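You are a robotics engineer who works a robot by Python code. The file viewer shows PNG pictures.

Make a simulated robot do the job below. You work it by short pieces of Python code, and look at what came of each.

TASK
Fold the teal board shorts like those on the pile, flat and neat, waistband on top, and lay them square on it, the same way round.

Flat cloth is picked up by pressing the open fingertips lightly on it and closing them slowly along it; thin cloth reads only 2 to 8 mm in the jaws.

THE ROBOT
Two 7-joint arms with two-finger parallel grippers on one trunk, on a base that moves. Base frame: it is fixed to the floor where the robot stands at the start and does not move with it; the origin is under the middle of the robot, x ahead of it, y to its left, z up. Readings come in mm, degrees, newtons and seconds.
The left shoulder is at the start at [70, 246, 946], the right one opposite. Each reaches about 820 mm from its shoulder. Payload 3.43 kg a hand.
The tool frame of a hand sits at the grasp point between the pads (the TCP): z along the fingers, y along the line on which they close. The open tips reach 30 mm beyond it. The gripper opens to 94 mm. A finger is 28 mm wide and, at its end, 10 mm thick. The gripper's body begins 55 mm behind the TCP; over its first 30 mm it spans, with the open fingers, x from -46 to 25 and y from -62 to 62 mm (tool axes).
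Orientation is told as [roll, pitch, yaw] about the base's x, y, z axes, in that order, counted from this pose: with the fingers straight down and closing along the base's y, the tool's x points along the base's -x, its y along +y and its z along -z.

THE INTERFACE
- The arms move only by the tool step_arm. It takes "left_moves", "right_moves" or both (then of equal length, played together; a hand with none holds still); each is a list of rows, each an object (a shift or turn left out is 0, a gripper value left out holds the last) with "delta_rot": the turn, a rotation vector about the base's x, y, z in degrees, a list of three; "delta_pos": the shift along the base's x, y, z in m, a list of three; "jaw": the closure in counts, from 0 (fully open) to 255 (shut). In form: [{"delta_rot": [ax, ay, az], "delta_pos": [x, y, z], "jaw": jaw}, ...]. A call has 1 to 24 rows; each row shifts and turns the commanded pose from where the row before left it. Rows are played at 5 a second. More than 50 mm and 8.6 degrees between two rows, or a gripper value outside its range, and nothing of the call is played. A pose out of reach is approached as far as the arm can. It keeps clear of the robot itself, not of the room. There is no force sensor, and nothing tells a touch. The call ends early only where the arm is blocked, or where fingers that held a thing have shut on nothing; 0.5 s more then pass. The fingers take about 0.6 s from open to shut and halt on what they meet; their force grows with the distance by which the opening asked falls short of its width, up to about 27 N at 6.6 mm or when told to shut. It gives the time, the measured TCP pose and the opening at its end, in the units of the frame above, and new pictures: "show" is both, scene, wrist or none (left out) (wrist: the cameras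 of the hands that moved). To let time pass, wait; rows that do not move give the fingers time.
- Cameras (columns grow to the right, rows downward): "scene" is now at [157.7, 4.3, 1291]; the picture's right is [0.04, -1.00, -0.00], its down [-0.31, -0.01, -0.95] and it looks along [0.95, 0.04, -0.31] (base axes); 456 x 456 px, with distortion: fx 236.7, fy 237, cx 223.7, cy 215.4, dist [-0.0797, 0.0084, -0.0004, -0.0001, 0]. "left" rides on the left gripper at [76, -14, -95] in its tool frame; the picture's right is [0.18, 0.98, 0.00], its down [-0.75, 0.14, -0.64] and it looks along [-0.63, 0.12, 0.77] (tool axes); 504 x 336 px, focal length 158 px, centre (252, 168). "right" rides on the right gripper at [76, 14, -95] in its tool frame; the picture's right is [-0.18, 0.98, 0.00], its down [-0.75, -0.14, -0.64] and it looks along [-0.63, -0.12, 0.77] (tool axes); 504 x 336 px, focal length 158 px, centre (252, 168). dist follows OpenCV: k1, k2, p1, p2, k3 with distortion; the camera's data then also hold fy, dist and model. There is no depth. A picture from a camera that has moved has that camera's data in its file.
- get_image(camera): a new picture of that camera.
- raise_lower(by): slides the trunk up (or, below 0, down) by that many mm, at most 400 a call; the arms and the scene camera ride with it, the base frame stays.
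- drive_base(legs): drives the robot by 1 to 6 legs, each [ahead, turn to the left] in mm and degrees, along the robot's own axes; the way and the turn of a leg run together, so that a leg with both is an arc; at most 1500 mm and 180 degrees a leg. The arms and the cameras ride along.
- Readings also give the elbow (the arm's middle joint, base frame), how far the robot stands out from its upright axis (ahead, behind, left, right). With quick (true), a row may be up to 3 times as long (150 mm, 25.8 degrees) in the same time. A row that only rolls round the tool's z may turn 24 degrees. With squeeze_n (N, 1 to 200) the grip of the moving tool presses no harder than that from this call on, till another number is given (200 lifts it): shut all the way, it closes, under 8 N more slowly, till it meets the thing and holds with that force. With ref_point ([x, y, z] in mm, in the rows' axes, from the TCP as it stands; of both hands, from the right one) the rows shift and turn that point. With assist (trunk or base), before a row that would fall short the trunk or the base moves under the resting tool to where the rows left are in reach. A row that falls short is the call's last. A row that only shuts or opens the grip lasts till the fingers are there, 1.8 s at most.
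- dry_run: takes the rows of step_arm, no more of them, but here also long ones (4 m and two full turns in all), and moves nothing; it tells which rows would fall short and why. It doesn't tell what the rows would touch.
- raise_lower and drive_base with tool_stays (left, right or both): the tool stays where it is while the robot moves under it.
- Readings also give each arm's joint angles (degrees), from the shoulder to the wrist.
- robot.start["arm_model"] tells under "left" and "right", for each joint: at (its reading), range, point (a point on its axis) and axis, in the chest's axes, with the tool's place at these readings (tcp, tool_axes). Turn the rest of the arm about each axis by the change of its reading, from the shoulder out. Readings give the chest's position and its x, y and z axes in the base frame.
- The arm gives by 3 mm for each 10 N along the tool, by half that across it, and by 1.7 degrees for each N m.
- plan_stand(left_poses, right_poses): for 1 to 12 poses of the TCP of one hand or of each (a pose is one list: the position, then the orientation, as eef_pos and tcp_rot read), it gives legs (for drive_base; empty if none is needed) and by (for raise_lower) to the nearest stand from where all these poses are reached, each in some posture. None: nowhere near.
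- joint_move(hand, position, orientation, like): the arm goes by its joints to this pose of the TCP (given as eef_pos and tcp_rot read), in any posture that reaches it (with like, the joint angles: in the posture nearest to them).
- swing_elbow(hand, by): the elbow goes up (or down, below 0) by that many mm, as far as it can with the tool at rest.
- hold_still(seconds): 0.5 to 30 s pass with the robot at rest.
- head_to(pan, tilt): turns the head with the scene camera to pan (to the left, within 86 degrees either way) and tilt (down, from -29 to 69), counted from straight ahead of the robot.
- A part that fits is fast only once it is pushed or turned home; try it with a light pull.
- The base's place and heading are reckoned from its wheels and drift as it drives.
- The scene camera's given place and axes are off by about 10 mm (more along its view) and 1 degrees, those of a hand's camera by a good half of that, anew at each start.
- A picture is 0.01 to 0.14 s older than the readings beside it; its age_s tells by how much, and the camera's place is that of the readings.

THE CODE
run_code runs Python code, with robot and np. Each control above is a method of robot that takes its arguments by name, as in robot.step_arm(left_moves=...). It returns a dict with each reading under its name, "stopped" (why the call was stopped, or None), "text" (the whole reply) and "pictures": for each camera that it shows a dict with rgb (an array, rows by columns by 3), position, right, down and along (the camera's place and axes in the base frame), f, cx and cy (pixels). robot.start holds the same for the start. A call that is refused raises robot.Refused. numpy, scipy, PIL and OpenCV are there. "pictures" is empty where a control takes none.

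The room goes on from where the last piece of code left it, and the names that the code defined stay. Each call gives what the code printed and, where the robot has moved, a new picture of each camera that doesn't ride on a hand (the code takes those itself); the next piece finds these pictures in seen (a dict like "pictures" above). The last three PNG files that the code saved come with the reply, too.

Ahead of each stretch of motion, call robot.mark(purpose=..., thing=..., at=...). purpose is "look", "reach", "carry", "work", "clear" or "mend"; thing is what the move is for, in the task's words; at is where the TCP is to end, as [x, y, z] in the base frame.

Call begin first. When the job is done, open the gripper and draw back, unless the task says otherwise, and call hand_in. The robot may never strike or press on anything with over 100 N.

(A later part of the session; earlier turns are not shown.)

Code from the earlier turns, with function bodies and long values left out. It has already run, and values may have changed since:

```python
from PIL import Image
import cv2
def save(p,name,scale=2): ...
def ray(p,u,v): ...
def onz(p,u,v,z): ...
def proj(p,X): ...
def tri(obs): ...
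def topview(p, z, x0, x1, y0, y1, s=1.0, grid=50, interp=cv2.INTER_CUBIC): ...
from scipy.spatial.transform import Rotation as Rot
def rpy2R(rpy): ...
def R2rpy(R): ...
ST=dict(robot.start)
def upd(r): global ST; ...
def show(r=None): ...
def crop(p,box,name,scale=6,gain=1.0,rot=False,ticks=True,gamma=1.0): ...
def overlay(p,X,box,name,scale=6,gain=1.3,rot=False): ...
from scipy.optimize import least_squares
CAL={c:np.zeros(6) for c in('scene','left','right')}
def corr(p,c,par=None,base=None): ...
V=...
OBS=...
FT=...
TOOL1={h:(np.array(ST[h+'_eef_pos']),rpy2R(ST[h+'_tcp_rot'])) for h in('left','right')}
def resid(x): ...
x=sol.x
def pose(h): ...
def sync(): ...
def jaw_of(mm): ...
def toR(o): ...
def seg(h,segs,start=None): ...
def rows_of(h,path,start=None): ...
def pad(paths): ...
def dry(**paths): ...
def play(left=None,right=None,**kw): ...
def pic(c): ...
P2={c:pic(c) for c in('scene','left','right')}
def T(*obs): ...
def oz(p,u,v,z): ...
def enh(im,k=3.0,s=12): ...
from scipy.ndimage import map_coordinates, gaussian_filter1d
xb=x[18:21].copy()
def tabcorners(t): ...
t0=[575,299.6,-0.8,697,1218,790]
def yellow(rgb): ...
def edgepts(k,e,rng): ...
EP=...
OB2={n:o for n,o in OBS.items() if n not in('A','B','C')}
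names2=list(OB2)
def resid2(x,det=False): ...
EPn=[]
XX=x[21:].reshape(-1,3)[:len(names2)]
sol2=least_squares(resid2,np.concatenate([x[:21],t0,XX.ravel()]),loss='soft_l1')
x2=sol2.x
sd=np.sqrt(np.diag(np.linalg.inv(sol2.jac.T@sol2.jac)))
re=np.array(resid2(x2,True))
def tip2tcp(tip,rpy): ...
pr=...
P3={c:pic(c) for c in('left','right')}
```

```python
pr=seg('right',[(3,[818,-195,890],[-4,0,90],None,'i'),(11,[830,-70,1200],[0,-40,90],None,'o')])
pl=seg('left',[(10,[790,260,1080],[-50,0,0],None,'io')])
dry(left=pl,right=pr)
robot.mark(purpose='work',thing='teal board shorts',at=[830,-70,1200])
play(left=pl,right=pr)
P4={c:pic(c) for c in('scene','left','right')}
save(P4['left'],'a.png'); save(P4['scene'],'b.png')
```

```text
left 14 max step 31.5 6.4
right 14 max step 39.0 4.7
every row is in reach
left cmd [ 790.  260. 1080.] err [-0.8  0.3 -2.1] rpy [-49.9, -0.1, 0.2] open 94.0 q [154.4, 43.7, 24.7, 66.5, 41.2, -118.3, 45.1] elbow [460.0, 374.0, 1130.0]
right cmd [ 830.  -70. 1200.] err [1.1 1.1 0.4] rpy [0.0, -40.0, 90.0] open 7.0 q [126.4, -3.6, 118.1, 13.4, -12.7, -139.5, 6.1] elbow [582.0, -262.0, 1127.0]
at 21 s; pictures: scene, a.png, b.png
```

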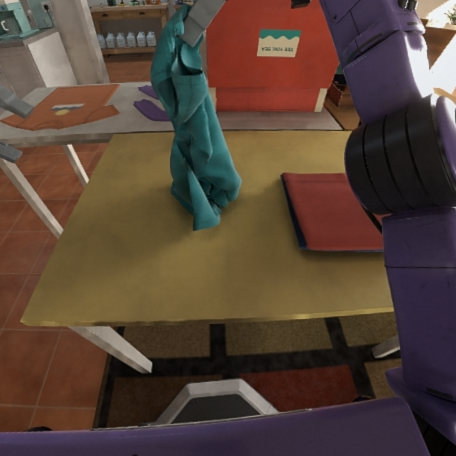

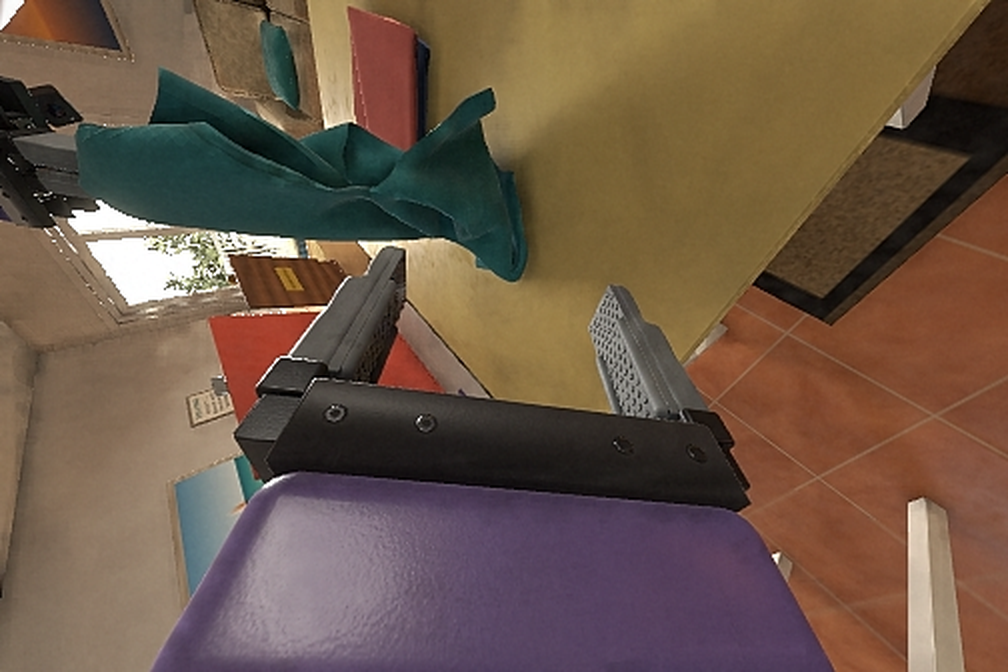

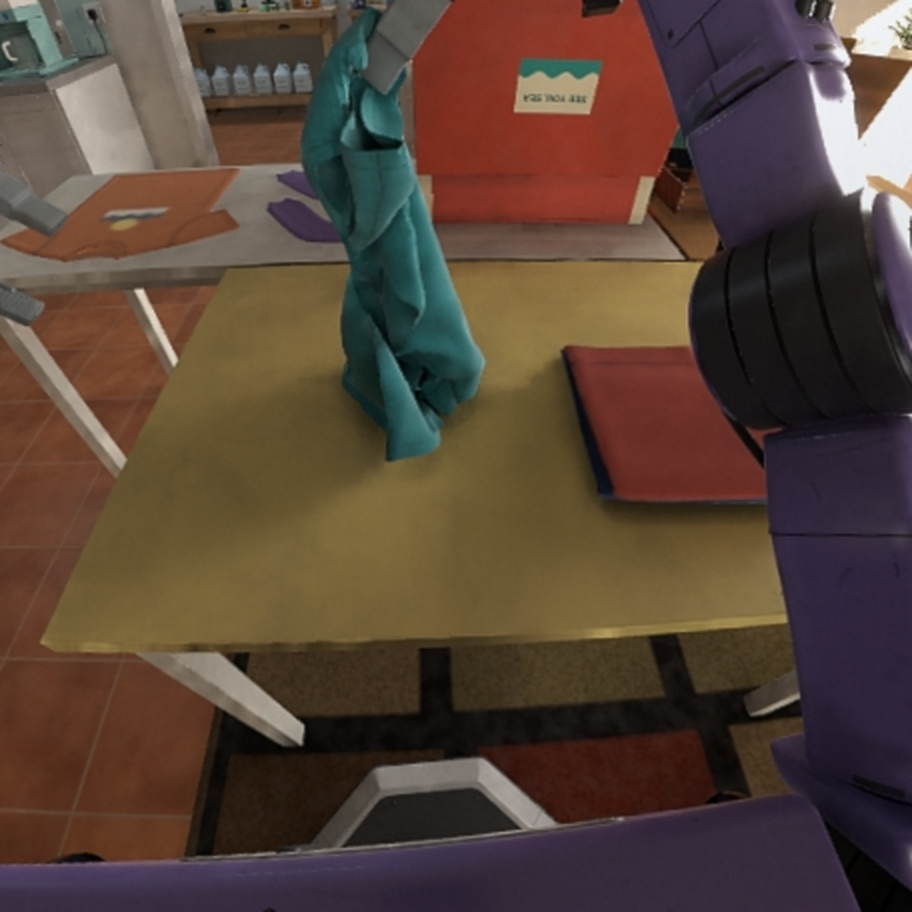

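```python
robot.mark(purpose='work',thing='teal board shorts',at=[830,-70,1450])
r=upd(robot.raise_lower(by=250,tool_stays='left')); show(); sync()
P5={c:pic(c) for c in('scene','left','right')}
def upright(p,name,box=None,scale=3,gain=1.5,k=-1):
    a=np.clip(np.asarray(p['rgb']).astype(np.float32)*gain,0,255).astype(np.uint8)
    im=Image.fromarray(a)
    if box: im=im.crop(box)
    im=im.resize((im.width*scale,im.height*scale),Image.BICUBIC)
    Image.fromarray(np.rot90(np.array(im),k)).save(name)
upright(P5['left'],'a.png',(0,0,300,180),4); crop(P5['scene'],(130,0,290,330),'b.png',4,1.6)
```

```text
t 24.9 stopped None
left [789.4, 260.5, 1076.3] [-49.9, -0.1, 0.2] open 94.0 elbow [474.0, 415.0, 1312.0] q [140.4, 54.7, 17.5, 86.6, 18.4, -83.6, 9.7]
right [831.8, -69.3, 1449.4] [0.1, -40.0, 90.0] open 7.0 elbow [582.0, -261.0, 1377.0] q [125.9, -4.1, 123.3, 13.2, -17.1, -140.7, 7.0]
base [284.8, -66.8, 1.5] chest [284.0, -67.8, 1200.0] out [600.0, 270.0, 550.0, 310.0]
at 27 s; pictures: scene, a.png, b.png
```

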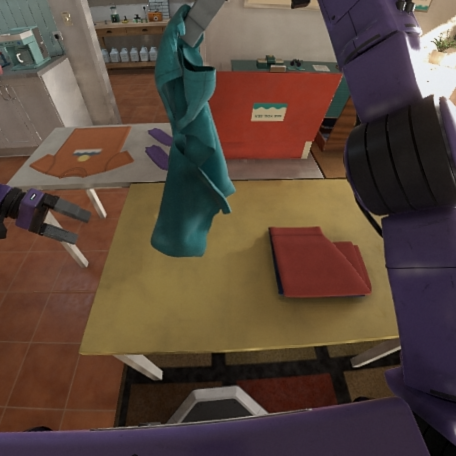

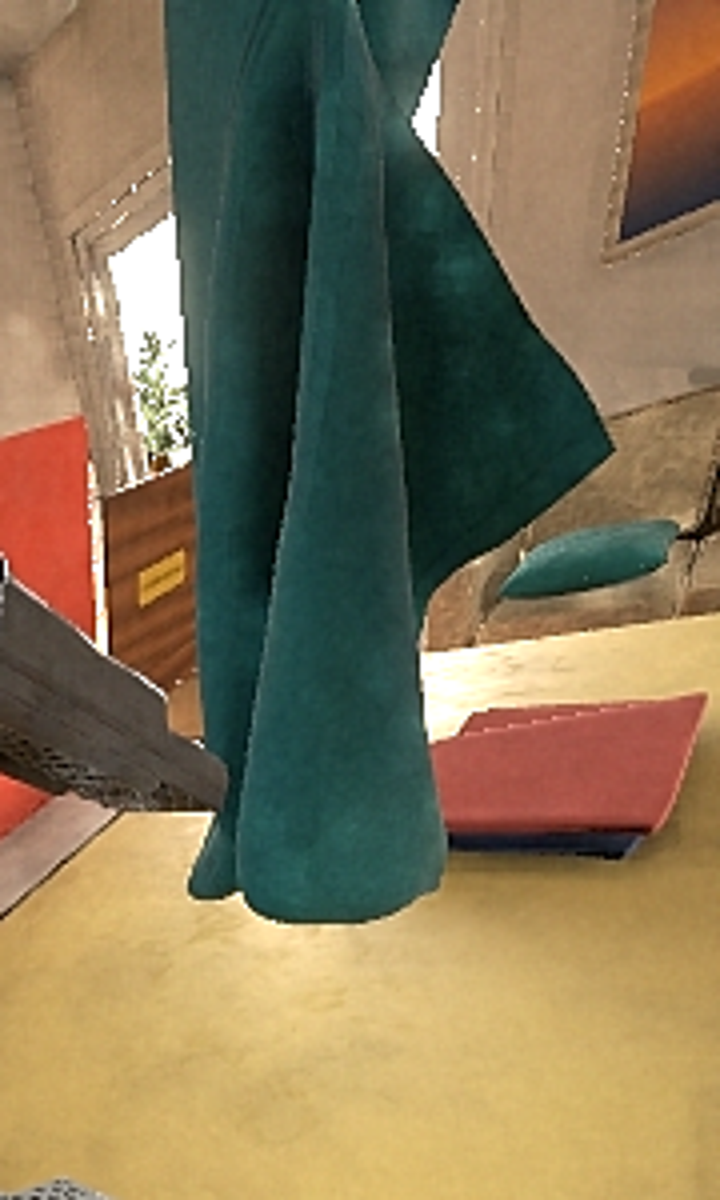

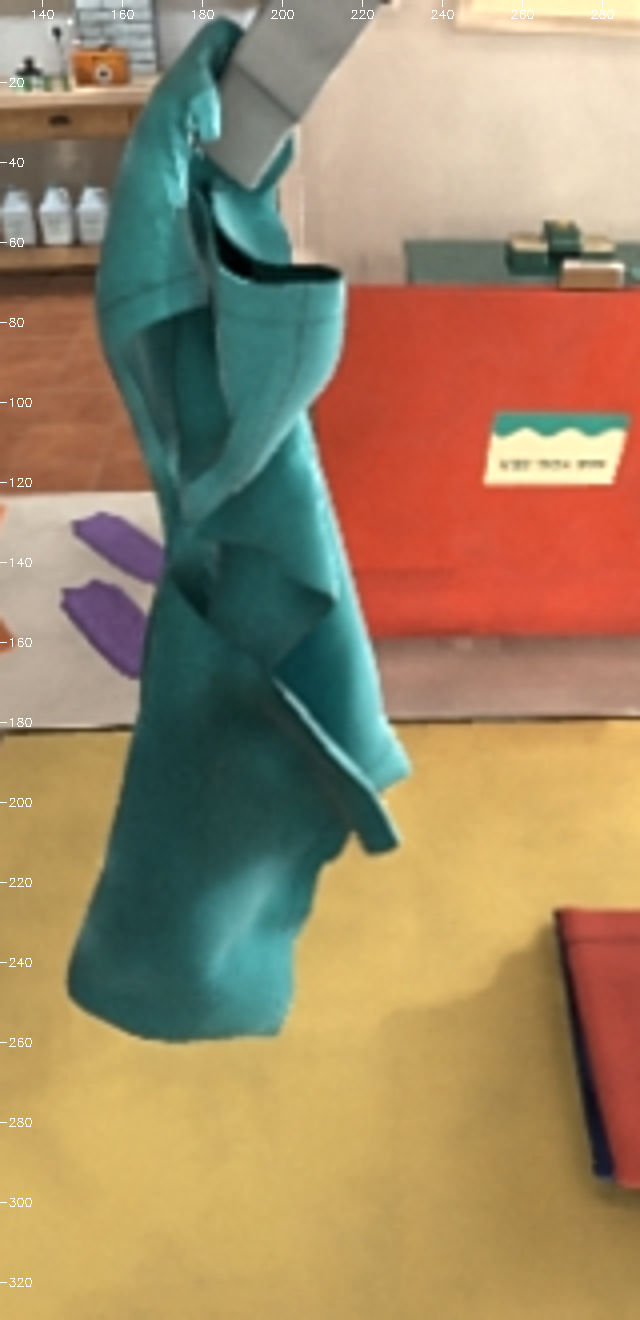

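```python
def avgpic(c,n=6):
    ps=[pic(c) for _ in range(n)]
    q=ps[0]; q['rgb']=np.mean([np.asarray(p['rgb']).astype(np.float32) for p in ps],0); return q
A5={c:avgpic(c) for c in('scene','left','right')}
print(np.abs(A5['left']['rgb']-P5['left']['rgb']).mean())
def cropg(p,box,name,scale=6,k=0,lo=None,hi=None,gam=0.7):
    a=np.asarray(p['rgb']).astype(np.float32)[box[1]:box[3],box[0]:box[2]]
    m=(a[...,1]>a[...,0]*1.25)&(a[...,2]>a[...,0]*1.15)
    hi=hi or np.percentile(a[...,1][m],97)*1.05
    q=dict(p); q['rgb']=np.clip(np.asarray(p['rgb']).astype(np.float32)/hi,0,1)**gam*255
    crop(q,box,name,scale)
    if k: Image.fromarray(np.rot90(np.array(Image.open(name)),k)).save(name)
cropg(A5['left'],(0,10,245,145),'a.png',5,-1,gam=0.8)
cropg(A5['scene'],(135,120,250,270),'b.png',8)
save(A5['right'],'c.png')
```

```text
6.271688
at 35 s; pictures: a.png, b.png, c.png
```

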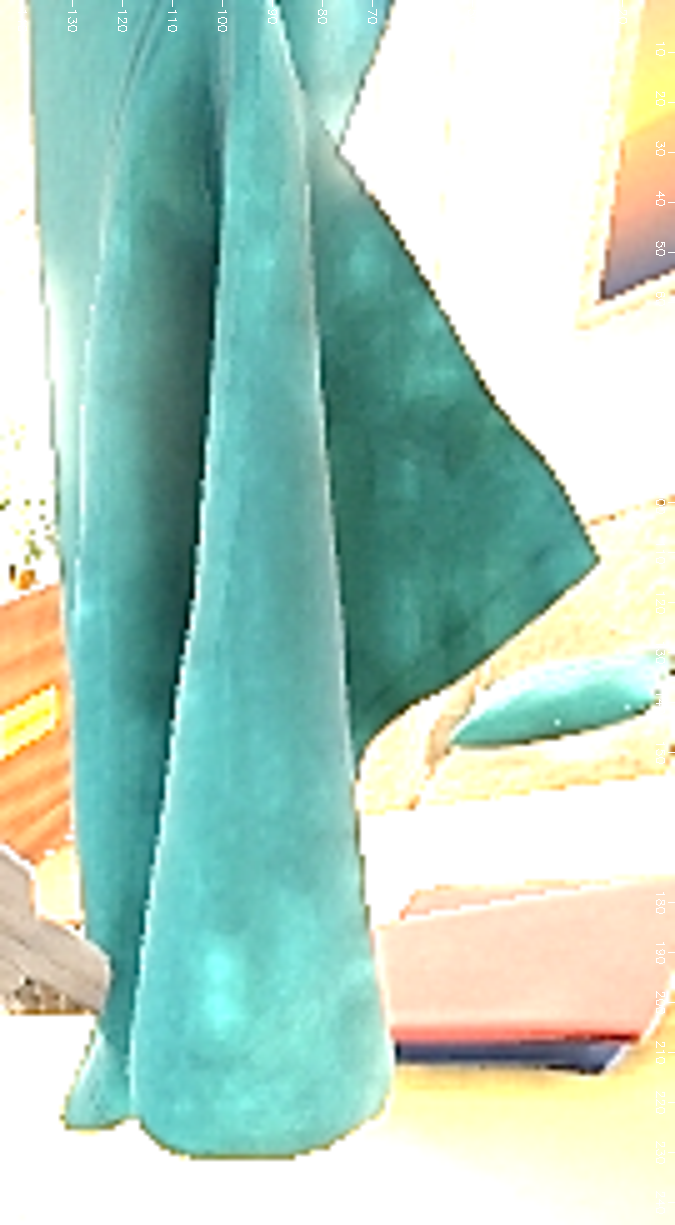

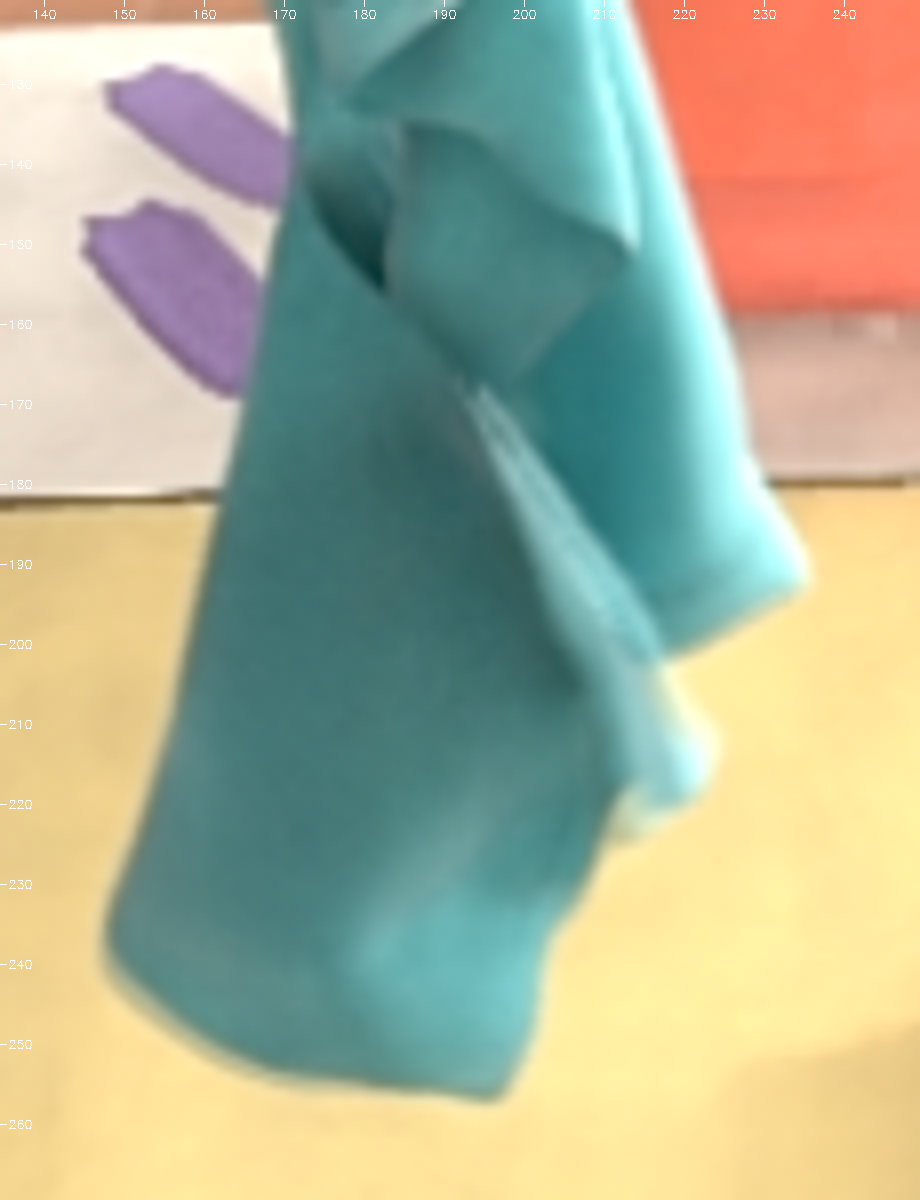

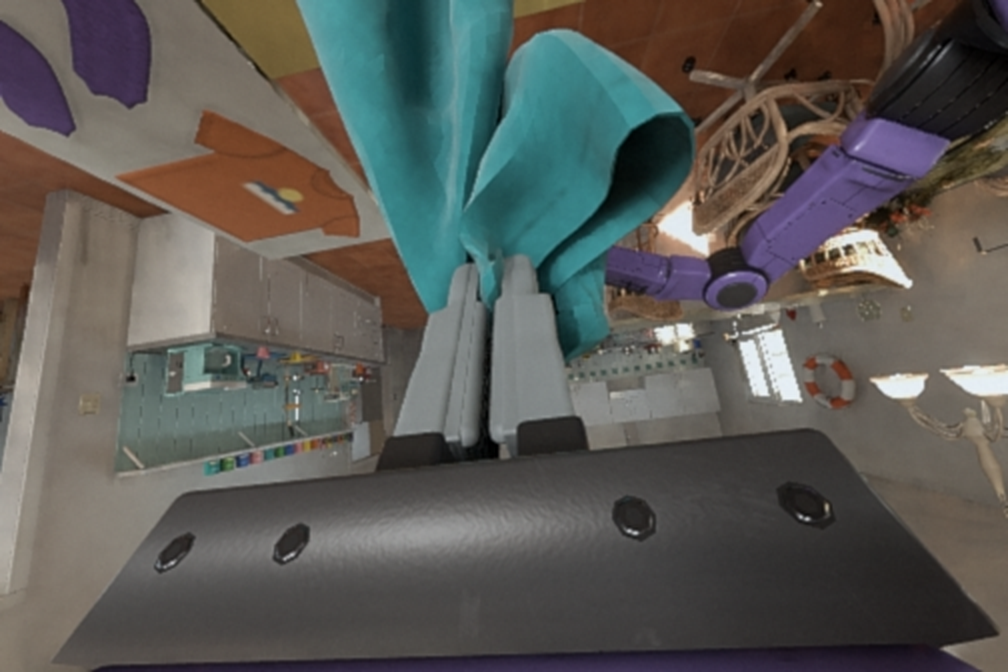

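```python
B5={c:pic(c) for c in('scene','left')}
B5b={c:pic(c) for c in('scene','left')}
print(np.abs(B5['left']['rgb'].astype(float)-B5b['left']['rgb']).mean())
cropg(B5b['left'],(70,10,245,145),'a.png',7,-1,gam=1.0)
cropg(B5b['scene'],(135,120,250,270),'b.png',8,gam=1.0)
def epi(p,u,v,q,zs):
    for z in zs:
        X=oz(p,u,v,z); print(X,proj(q,X)[0]-.5)
print('far corner');epi(B5b['scene'],235,192,B5b['left'],[1150,1100,1050,1000,950])
print('bottom');epi(B5b['scene'],197,257,B5b['left'],[1100,1050,1000,950,900])
print('bottom left');epi(B5b['scene'],148,238,B5b['left'],[1100,1050,1000,950,900])
print('stick');epi(B5b['scene'],220,218,B5b['left'],[1200,1150,1100,1050])
```

```text
1.6458707325522801
far corner
[ 795.  -132.6 1150. ] [85.1 54.4]
[ 849.1 -140.  1100. ] [126.7  85.2]
[ 903.2 -147.4 1050. ] [155.1 106.1]
[ 957.4 -154.9 1000. ] [175.7 121.3]
[1011.5 -162.3  950. ] [191.3 132.8]
bottom
[ 667.1  -48.5 1100. ] [ 97.3 -51.2]
[ 698.4  -44.4 1050. ] [150.   -1.5]
[ 729.6  -40.3 1000. ] [185.5  32. ]
[760.9 -36.3 950. ] [210.9  56. ]
[792.1 -32.2 900. ] [230.1  74.2]
bottom left
[ 718.1   54.4 1100. ] [130.   13.7]
[ 755.7   71.4 1050. ] [184.7  61.7]
[ 793.4   88.4 1000. ] [220.8  93.5]
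[831.  105.4 950. ] [246.4 116. ]
[868.7 122.4 900. ] [265.5 132.8]
stick
[ 678.4  -94.  1200. ] [-30.4 -76.9]
[ 722.1  -96.3 1150. ] [62.8 -1.9]
[ 765.7  -98.5 1100. ] [117.4  42.1]
[ 809.3 -100.7 1050. ] [153.4  71.1]
at 35 s; pictures: a.png, b.png
```

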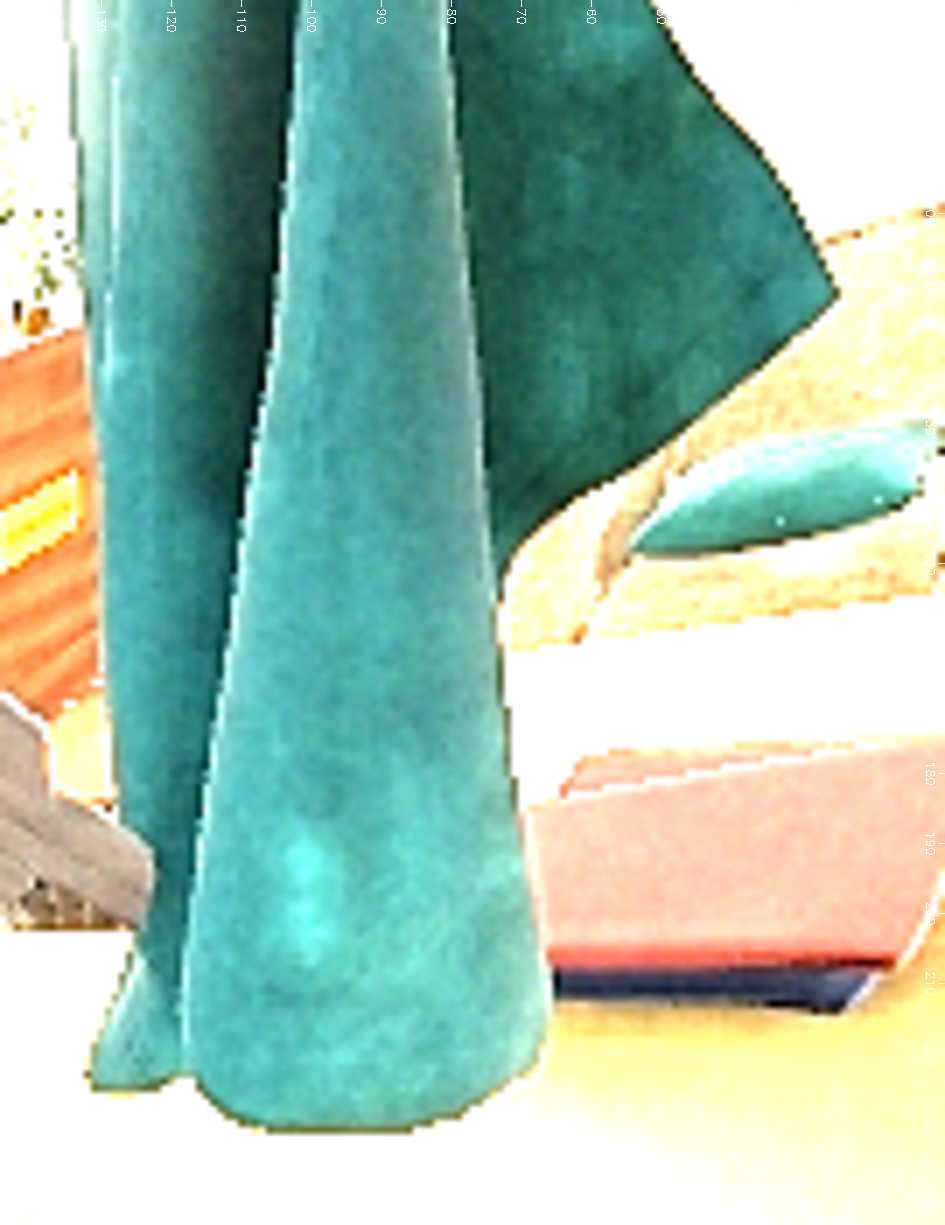

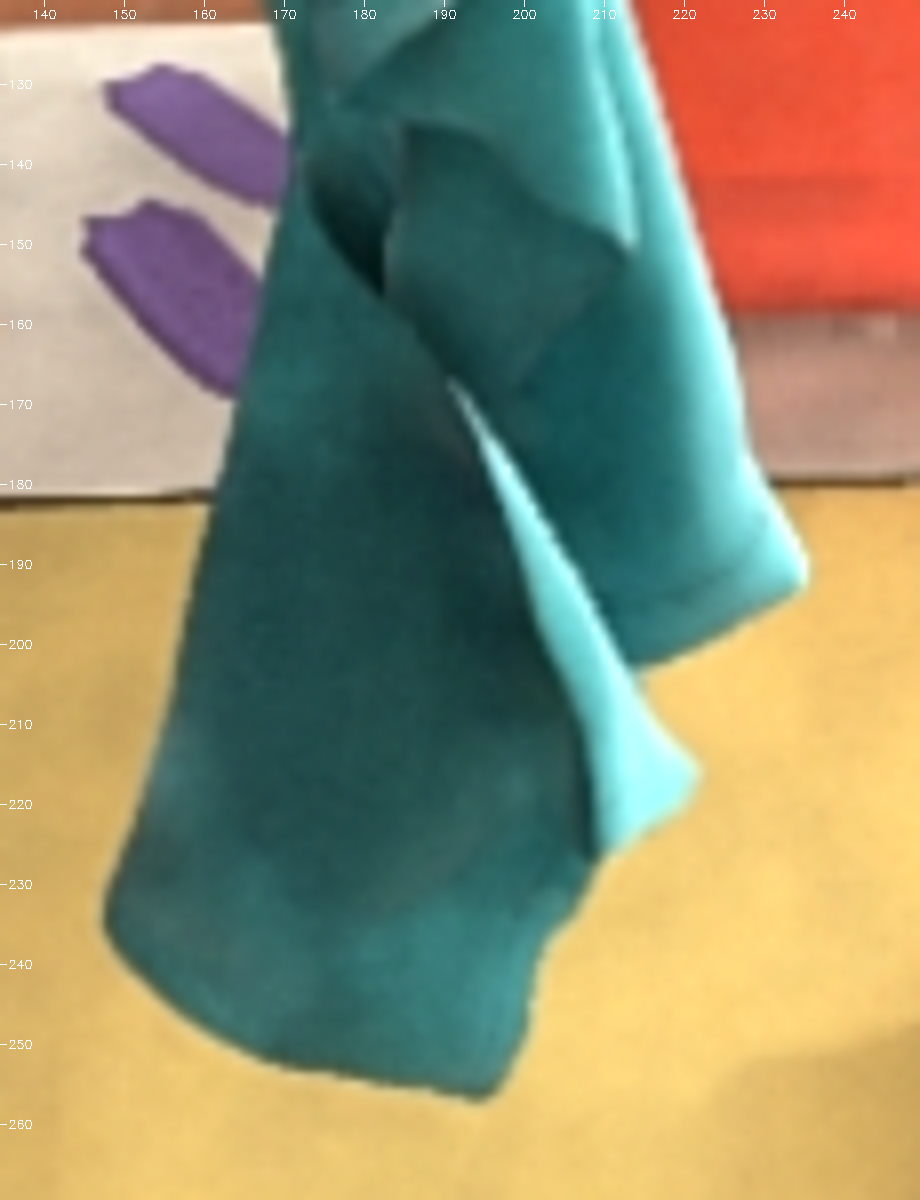

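```python
for z in(980,950,920): print(oz(B5b['left'],224,131,z),proj(B5b['scene'],oz(B5b['left'],224,131,z)))
for tgt in([800,-70,1410],[770,-70,1410]):
    pr=seg('right',[(18,tgt,[0,-5,200],None,'io')])
    dry(right=pr)
```

```text
[872.2  78.2 980. ] [[157.6 220.5]]
[900.6  35.  950. ] [[174.8 219.3]]
[929.   -8.2 920. ] [[190.1 218.2]]
right 18 max step 3.6 8.1
right hand would fall short: row 4, 5, 6, 7, 8, 9, 10, 11, 12, 13, 14, 15 (row 4: the arm is stretched; short by 1.0 mm and 5.0 degrees; no clear posture reaches the last pose from here; it does with the base 200.0 mm ahead and 0.0 to the left; it does with the tool turned by [10.0, -28.0, 0.0] degrees about the base axes; with assist the robot looks for a place from which the rows are in reach)
right 18 max step 5.2 8.1
right hand would fall short: row 4, 5, 6, 7, 8, 11, 13, 15 (row 4: the arm is stretched; short by 1.0 mm and 3.0 degrees; the last pose is in reach with the trunk moved by 50.0 mm; with assist the robot looks for a place from which the rows are in reach)
at 35 s; pictures: scene
```

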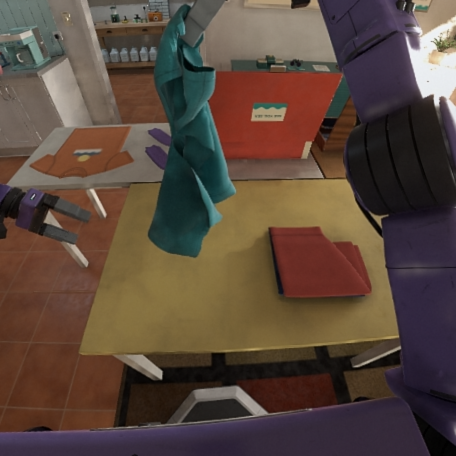

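```python
AM=robot.start['arm_model']
def fk(h,q,full=False):
    m=AM[h];Rm=np.eye(3);t=np.zeros(3);pts=[];axs=[]
    for i in range(7):
        a=np.array(m['axis'][i]);a/=np.linalg.norm(a);p=np.array(m['point'][i])
        pts.append(Rm@p+t);axs.append(Rm@a)
        Ri=Rot.from_rotvec(a*np.radians(q[i]-m['at'][i])).as_matrix()
        t=t+Rm@(p-Ri@p);Rm=Rm@Ri
    P=Rm@np.array(m['tcp'])+t;Rt=Rm@np.array(m['tool_axes']).T
    return (P,Rt,np.array(pts),np.array(axs)) if full else (P,Rt)
def chest(): return np.array(ST['chest position'],float),np.array(ST['chest axes'],float).T
c,Rc=chest()
for h in('left','right'):
    P,Rt=fk(h,ST[h+'_joint angles']);print(c+Rc@P,R2rpy(Rc@Rt),ST[h+'_eef_pos'],ST[h+'_tcp_rot'])
for tgt,o in(([740,-90,1400],[0,-10,200]),([730,-100,1400],[0,0,200]),([760,-100,1390],[15,0,190]),([760,-100,1390],[20,-10,180])):
    pr=seg('right',[(18,tgt,o,None,'io')])
    print(tgt,o,toR(o)[:,2]*100);dry(right=pr)
```

```text
[ 789.6  260.7 1071.7] [-49.8  -0.1   0.2] [789.4, 260.5, 1076.3] [-49.9, -0.1, 0.2]
[ 831.2  -68.7 1444.5] [ -0.  -39.9  90.1] [831.8, -69.3, 1449.4] [0.1, -40.0, 90.0]
[740, -90, 1400] [0, -10, 200] [-16.3  -5.9 -98.5]
right 18 max step 7.6 8.0
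right hand would fall short: row 2, 4, 6, 8, 10, 12, 14, 18 (row 2: the arm is stretched; short by 3.0 mm and 4.0 degrees; the last pose is in reach with the trunk moved by 50.0 mm; with assist the robot looks for a place from which the rows are in reach)
[730, -100, 1400] [0, 0, 200] [   0.    0. -100.]
right 18 max step 8.3 8.2
right hand would fall short: row 3, 6 (row 3: the arm is stretched; short by 4.0 mm and 5.0 degrees; another posture of the arm reaches the last pose; with assist the robot looks for a place from which the rows are in reach)
[760, -100, 1390] [15, 0, 190] [  4.5 -25.5 -96.6]
right 18 max step 7.0 7.9
right hand would fall short: row 4, 5, 6, 7, 8, 9, 10, 11, 12, 14 (row 4: the arm is stretched; short by 1.0 mm and 3.0 degrees; another posture of the arm reaches the last pose; with assist the robot looks for a place from which the rows are in reach)
[760, -100, 1390] [20, -10, 180] [-16.3 -34.2 -92.5]
right 18 max step 7.0 7.3
right hand would fall short: row 3, 4, 5, 6, 7, 8, 9, 10, 11, 12, 13, 14 (row 3: the arm is stretched; short by 3.0 mm and 4.0 degrees; no clear posture reaches the last pose from here; it does with the base 600.0 mm ahead and 0.0 to the left; it does with the tool turned by [22.0, -20.0, 3.0] degrees about the base axes; with assist the robot looks for a place from which the rows are in reach)
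at 35 s; pictures: scene
```

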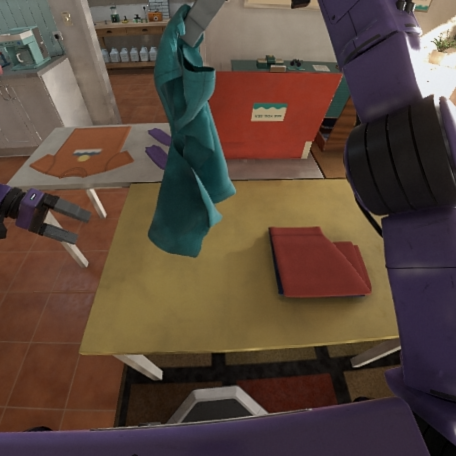

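```python
pr=seg('right',[(5,[745,-90,1405],[0,-30,100],None,'i'),(4,[725,-100,1390],[0,-10,120],None),(11,[725,-100,1390],[0,0,195],None,'o')])
dry(right=pr)
```

```text
right 20 max step 25.4 8.8
every row is in reach
at 35 s; pictures: scene
```

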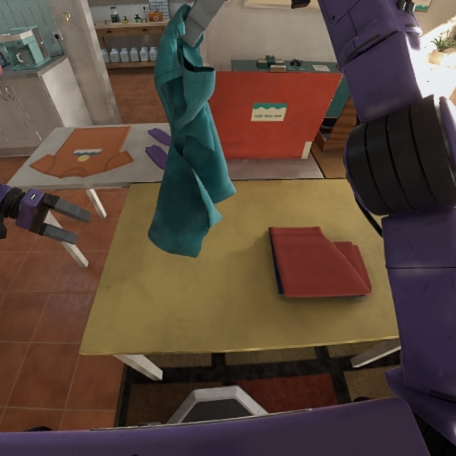

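```python
pr=seg('right',[(5,[745,-90,1405],[0,-30,100],None,'i'),(4,[725,-100,1392],[0,-10,120],None),(12,[725,-100,1392],[0,0,195],None,'o')])
robot.mark(purpose='work',thing='teal board shorts',at=[725,-100,1392])
play(right=pr)
import time
def settle(c='left',tol=2.2,n=10):
    a=pic(c)
    for i in range(n):
        time.sleep(0.4); b=pic(c)
        d=np.abs(cv2.GaussianBlur(a['rgb'].astype(np.float32)-b['rgb'].astype(np.float32),(0,0),1.5)).max(-1); a=b
        if (d>20).sum()<15: break
    print('settled after',i,(d>20).sum())
settle()
P6={c:pic(c) for c in('scene','left')}
save(P6['left'],'c.png')
cropg(P6['left'],(0,0,280,160),'a.png',4,-1,gam=0.9)
cropg(P6['scene'],(130,20,320,330),'b.png',4,gam=0.9)
```

```text
right cmd [ 725. -100. 1392.] err [-2.4 -0.8 -0.7] rpy [-0.1, 0.1, -165.1] open 6.7 q [143.9, 11.6, 76.5, 62.0, 18.8, -148.2, -78.9] elbow [537.0, -338.0, 1426.0]
settled after 6 0
at 46 s; pictures: scene, c.png, a.png, b.png
```

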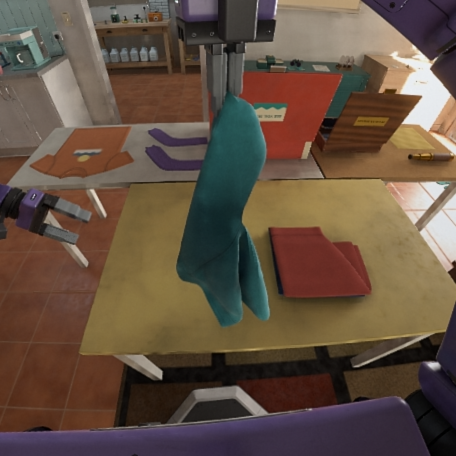

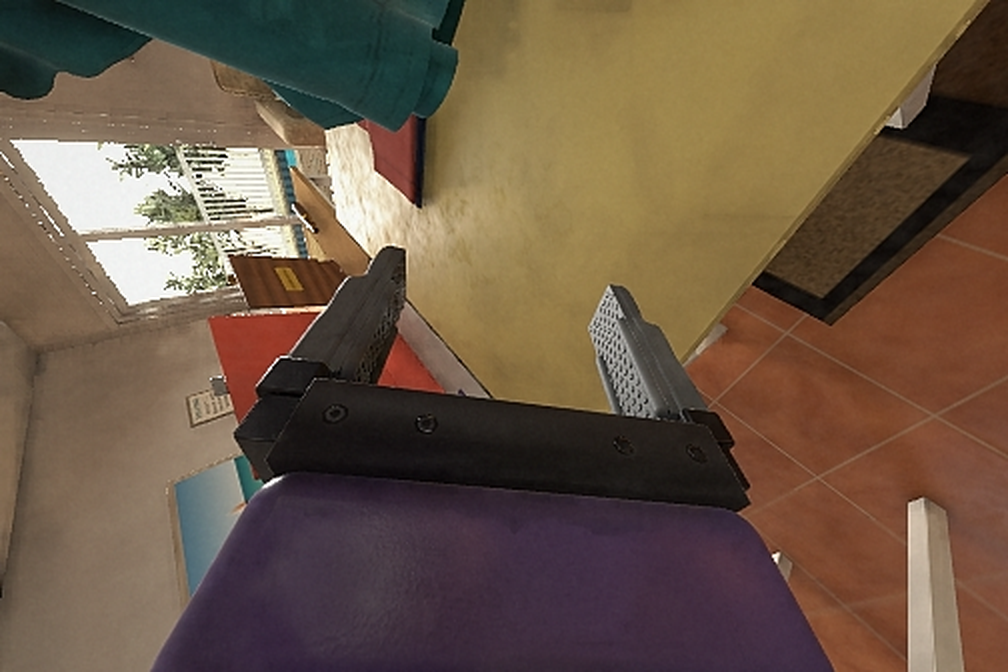

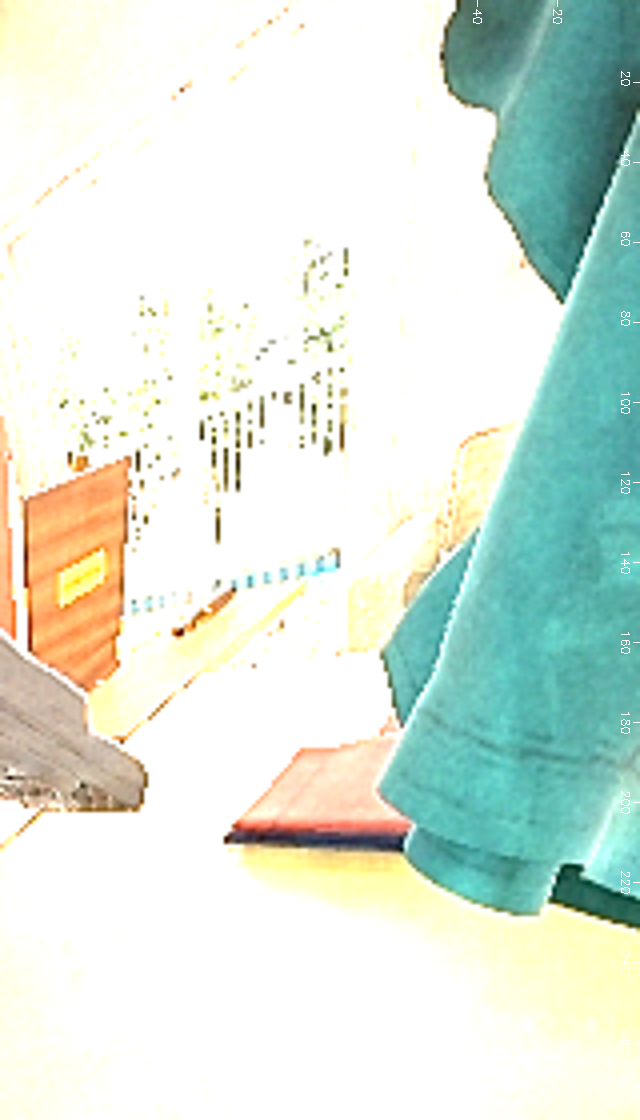

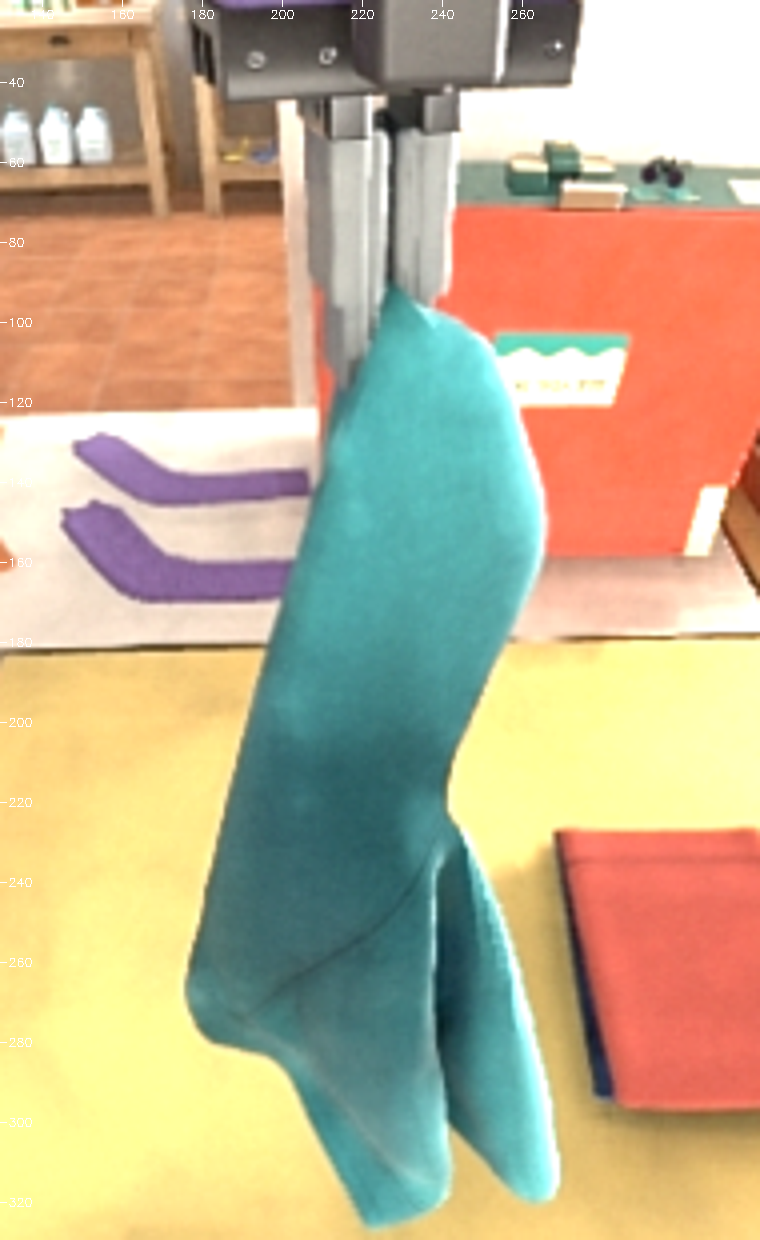

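```python
for z in(950,900,850): print(oz(P6['scene'],222,325,z),oz(P6['scene'],177,268,z+100))
def ori(z,x):
    z=np.array(z,float);z/=np.linalg.norm(z);x=np.array(x,float);x-=z*(x@z);x/=np.linalg.norm(x)
    return np.stack([x,np.cross(z,x),z],1)
robot.mark(purpose='reach',thing='teal board shorts waistband corner',at=[640,110,960])
r=upd(robot.raise_lower(by=55,tool_stays='left')); show(); sync()
pl=seg('left',[(16,[640,110,960],ori([0,-1,0],[0,0,-1]),None,'io')])
dry(left=pl)
```

```text
[581.1 -93.3 950. ] [ 673.4   -2.  1050. ]
[595.9 -94.5 900. ] [ 701.8    6.8 1000. ]
[610.8 -95.6 850. ] [730.3  15.5 950. ]
t 47.4 stopped None
left [789.2, 260.6, 1076.9] [-49.9, -0.1, 0.2] open 94.0 elbow [489.0, 415.0, 1348.0] q [132.1, 54.7, 18.7, 85.7, 17.6, -78.4, 2.2]
right [723.0, -100.9, 1446.1] [-0.2, 0.1, -165.1] open 6.7 elbow [537.0, -338.0, 1481.0] q [143.9, 11.7, 76.4, 62.1, 18.6, -147.9, -79.1]
base [284.8, -66.8, 1.5] chest [284.0, -67.8, 1256.3] out [560.0, 270.0, 550.0, 350.0]
left 16 max step 19.4 7.7
every row is in reach
at 47 s; pictures: scene
```

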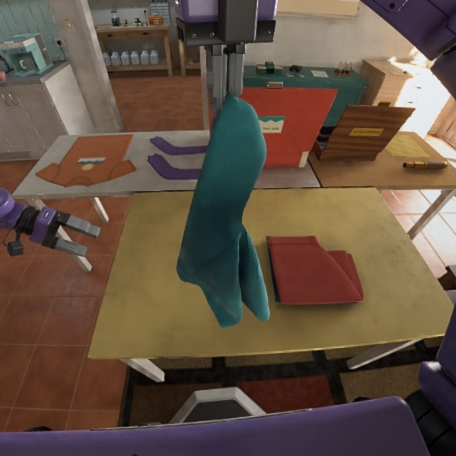

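```python
pl=seg('left',[(16,[615,70,950],ori([0,-1,0],[0,0,-1]),None,'io')])
robot.mark(purpose='reach',thing='teal board shorts waistband corner',at=[615,70,950])
play(left=pl); settle()
P7={c:pic(c) for c in('scene','left')}
upright(P7['left'],'a.png',None,2,1.5,2)
cropg(P7['left'],(150,60,370,215),'c.png',5,2,gam=0.9)
cropg(P7['scene'],(130,220,300,350),'b.png',6,gam=0.9)
```

```text
left cmd [615.  70. 950.] err [ 0.2 -0.6  0.4] rpy [12.9, -90.0, -102.8] open 94.0 q [76.9, 63.9, 48.4, 108.6, 36.8, -63.0, -136.9] elbow [479.0, 434.0, 1199.0]
settled after 1 0
at 51 s; pictures: scene, a.png, c.png, b.png
```

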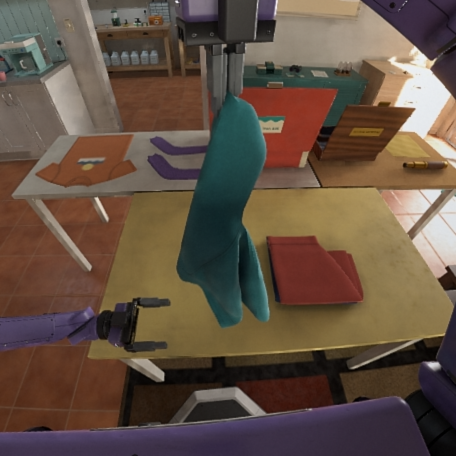

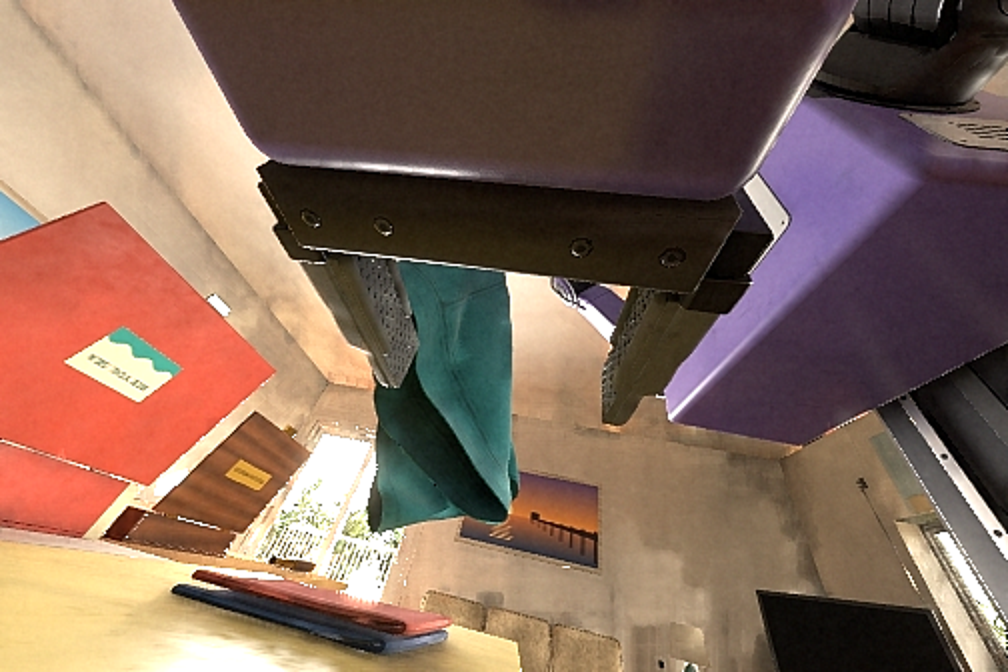

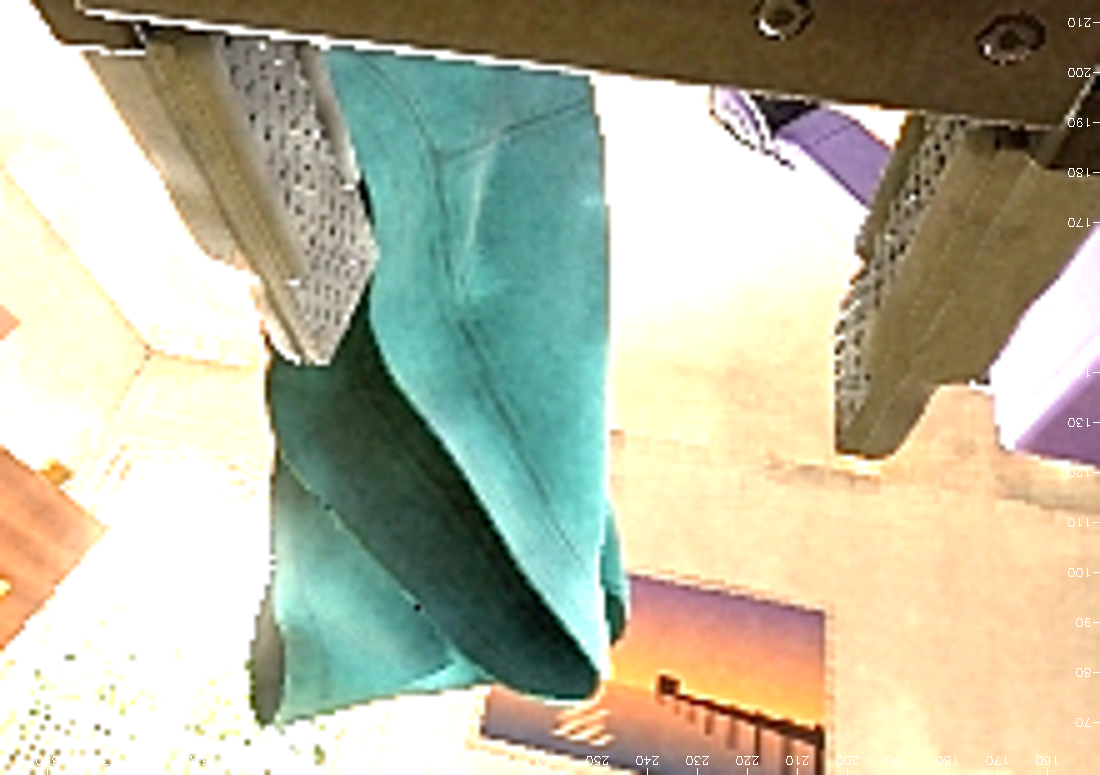

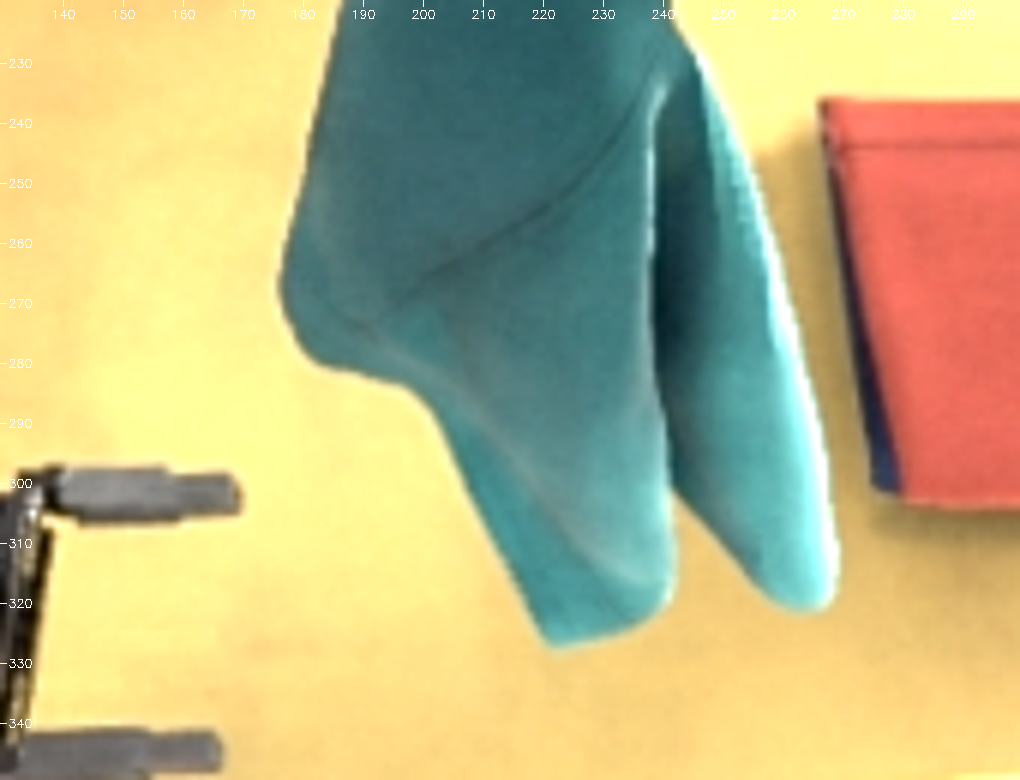

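```python
s,l=P7['scene'],P7['left']
a=T((s,222,326.5),(l,250.5,77));print('corner',a)
b=T((s,191.5,274),(l,281.5,183));print('centre seam at stitch',b)
c_=T((s,234,322),(l,248.5,100));print('stitch at end',c_)
d=T((s,199,285),(l,293,143));print('edge',d)
print(np.linalg.norm(b[0]-c_[0]),np.linalg.norm(a[0]-c_[0]))
print('leg',T((s,264,321),(l,245,88)))
cropg(l,(235,62,325,150),'a.png',11,2,gam=0.8)
```

```text
corner (array([604.9, -95.1, 917.5]), [1.3, 1.3])
centre seam at stitch (array([ 686.4,  -26.6, 1055.2]), [1.9, 1.9])
stitch at end (array([ 605.7, -123.7,  957.6]), [4.7, 4.7])
edge (array([687.6, -41.8, 985.6]), [2.1, 2.1])
159.58276849334328 49.26063336986241
leg (array([ 599.9, -197.7,  958.1]), [1.6, 1.6])
at 51 s; pictures: a.png
```

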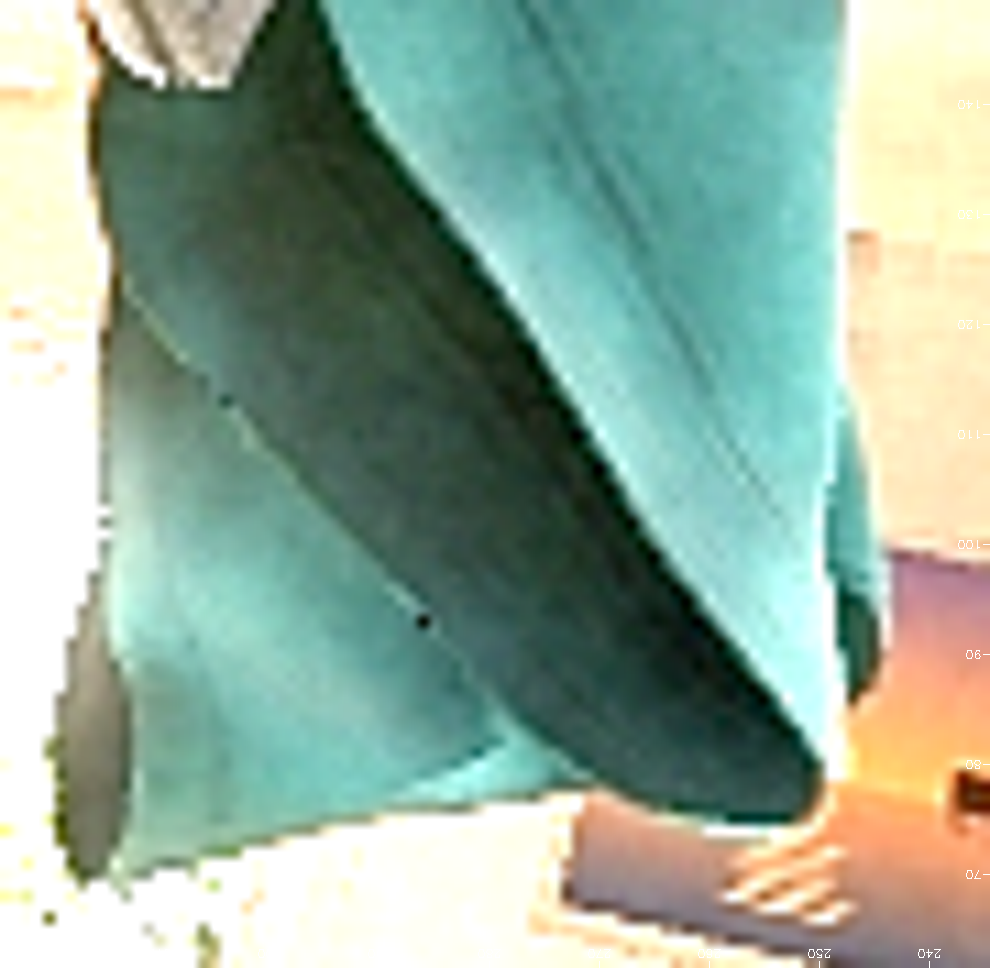

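```python
pr=seg('right',[(12,[715,-100,1478],[0,0,250],None,'io')])
OL=ori([0,-np.cos(np.radians(25)),np.sin(np.radians(25))],[0,0,-1])
pl=seg('left',[(3,None,None,None),(9,[645,-40,935],OL,None,'io')])
dry(left=pl,right=pr)
tp=seg('left',[(4,[645,-200,980],OL,None)],start=pl[-1][:2]); dry(left=pl+tp)
```

```text
left 12 max step 16.4 3.6
right 12 max step 3.5 5.9
every row is in reach
left 16 max step 41.6 3.6
every row is in reach
at 51 s; pictures: scene
```

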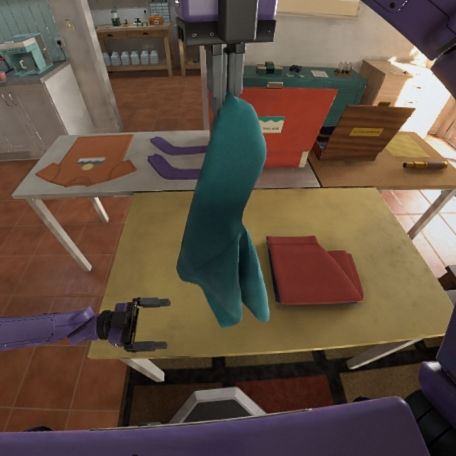

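```python
OL=ori([0,-np.cos(np.radians(22)),np.sin(np.radians(22))],[0,0,-1])
pl=seg('left',[(3,None,None,None),(9,[645,-80,960],OL,None,'io')])
robot.mark(purpose='reach',thing='teal board shorts waistband corner',at=[645,-80,960])
play(left=pl,right=pr); settle()
P8={c:pic(c) for c in('scene','left')}
upright(P8['left'],'a.png',None,2,1.5,2)
cropg(P8['left'],(150,40,370,215),'c.png',5,2,gam=0.9)
cropg(P8['scene'],(150,200,320,350),'b.png',6,gam=0.9)
```

```text
left cmd [645. -80. 960.] err [ 0.3 -0.8  0.7] rpy [179.8, -68.1, 89.9] open 94.0 q [57.3, 35.2, 66.1, 91.2, 57.0, -73.2, -144.4] elbow [549.0, 330.0, 1104.0]
right cmd [ 715. -100. 1478.] err [0.1 0.3 0.8] rpy [0.2, -0.1, -110.2] open 6.7 q [150.3, 6.1, 67.5, 53.5, 32.8, -155.1, -133.9] elbow [514.0, -311.0, 1498.0]
settled after 2 2
at 56 s; pictures: scene, a.png, c.png, b.png
```

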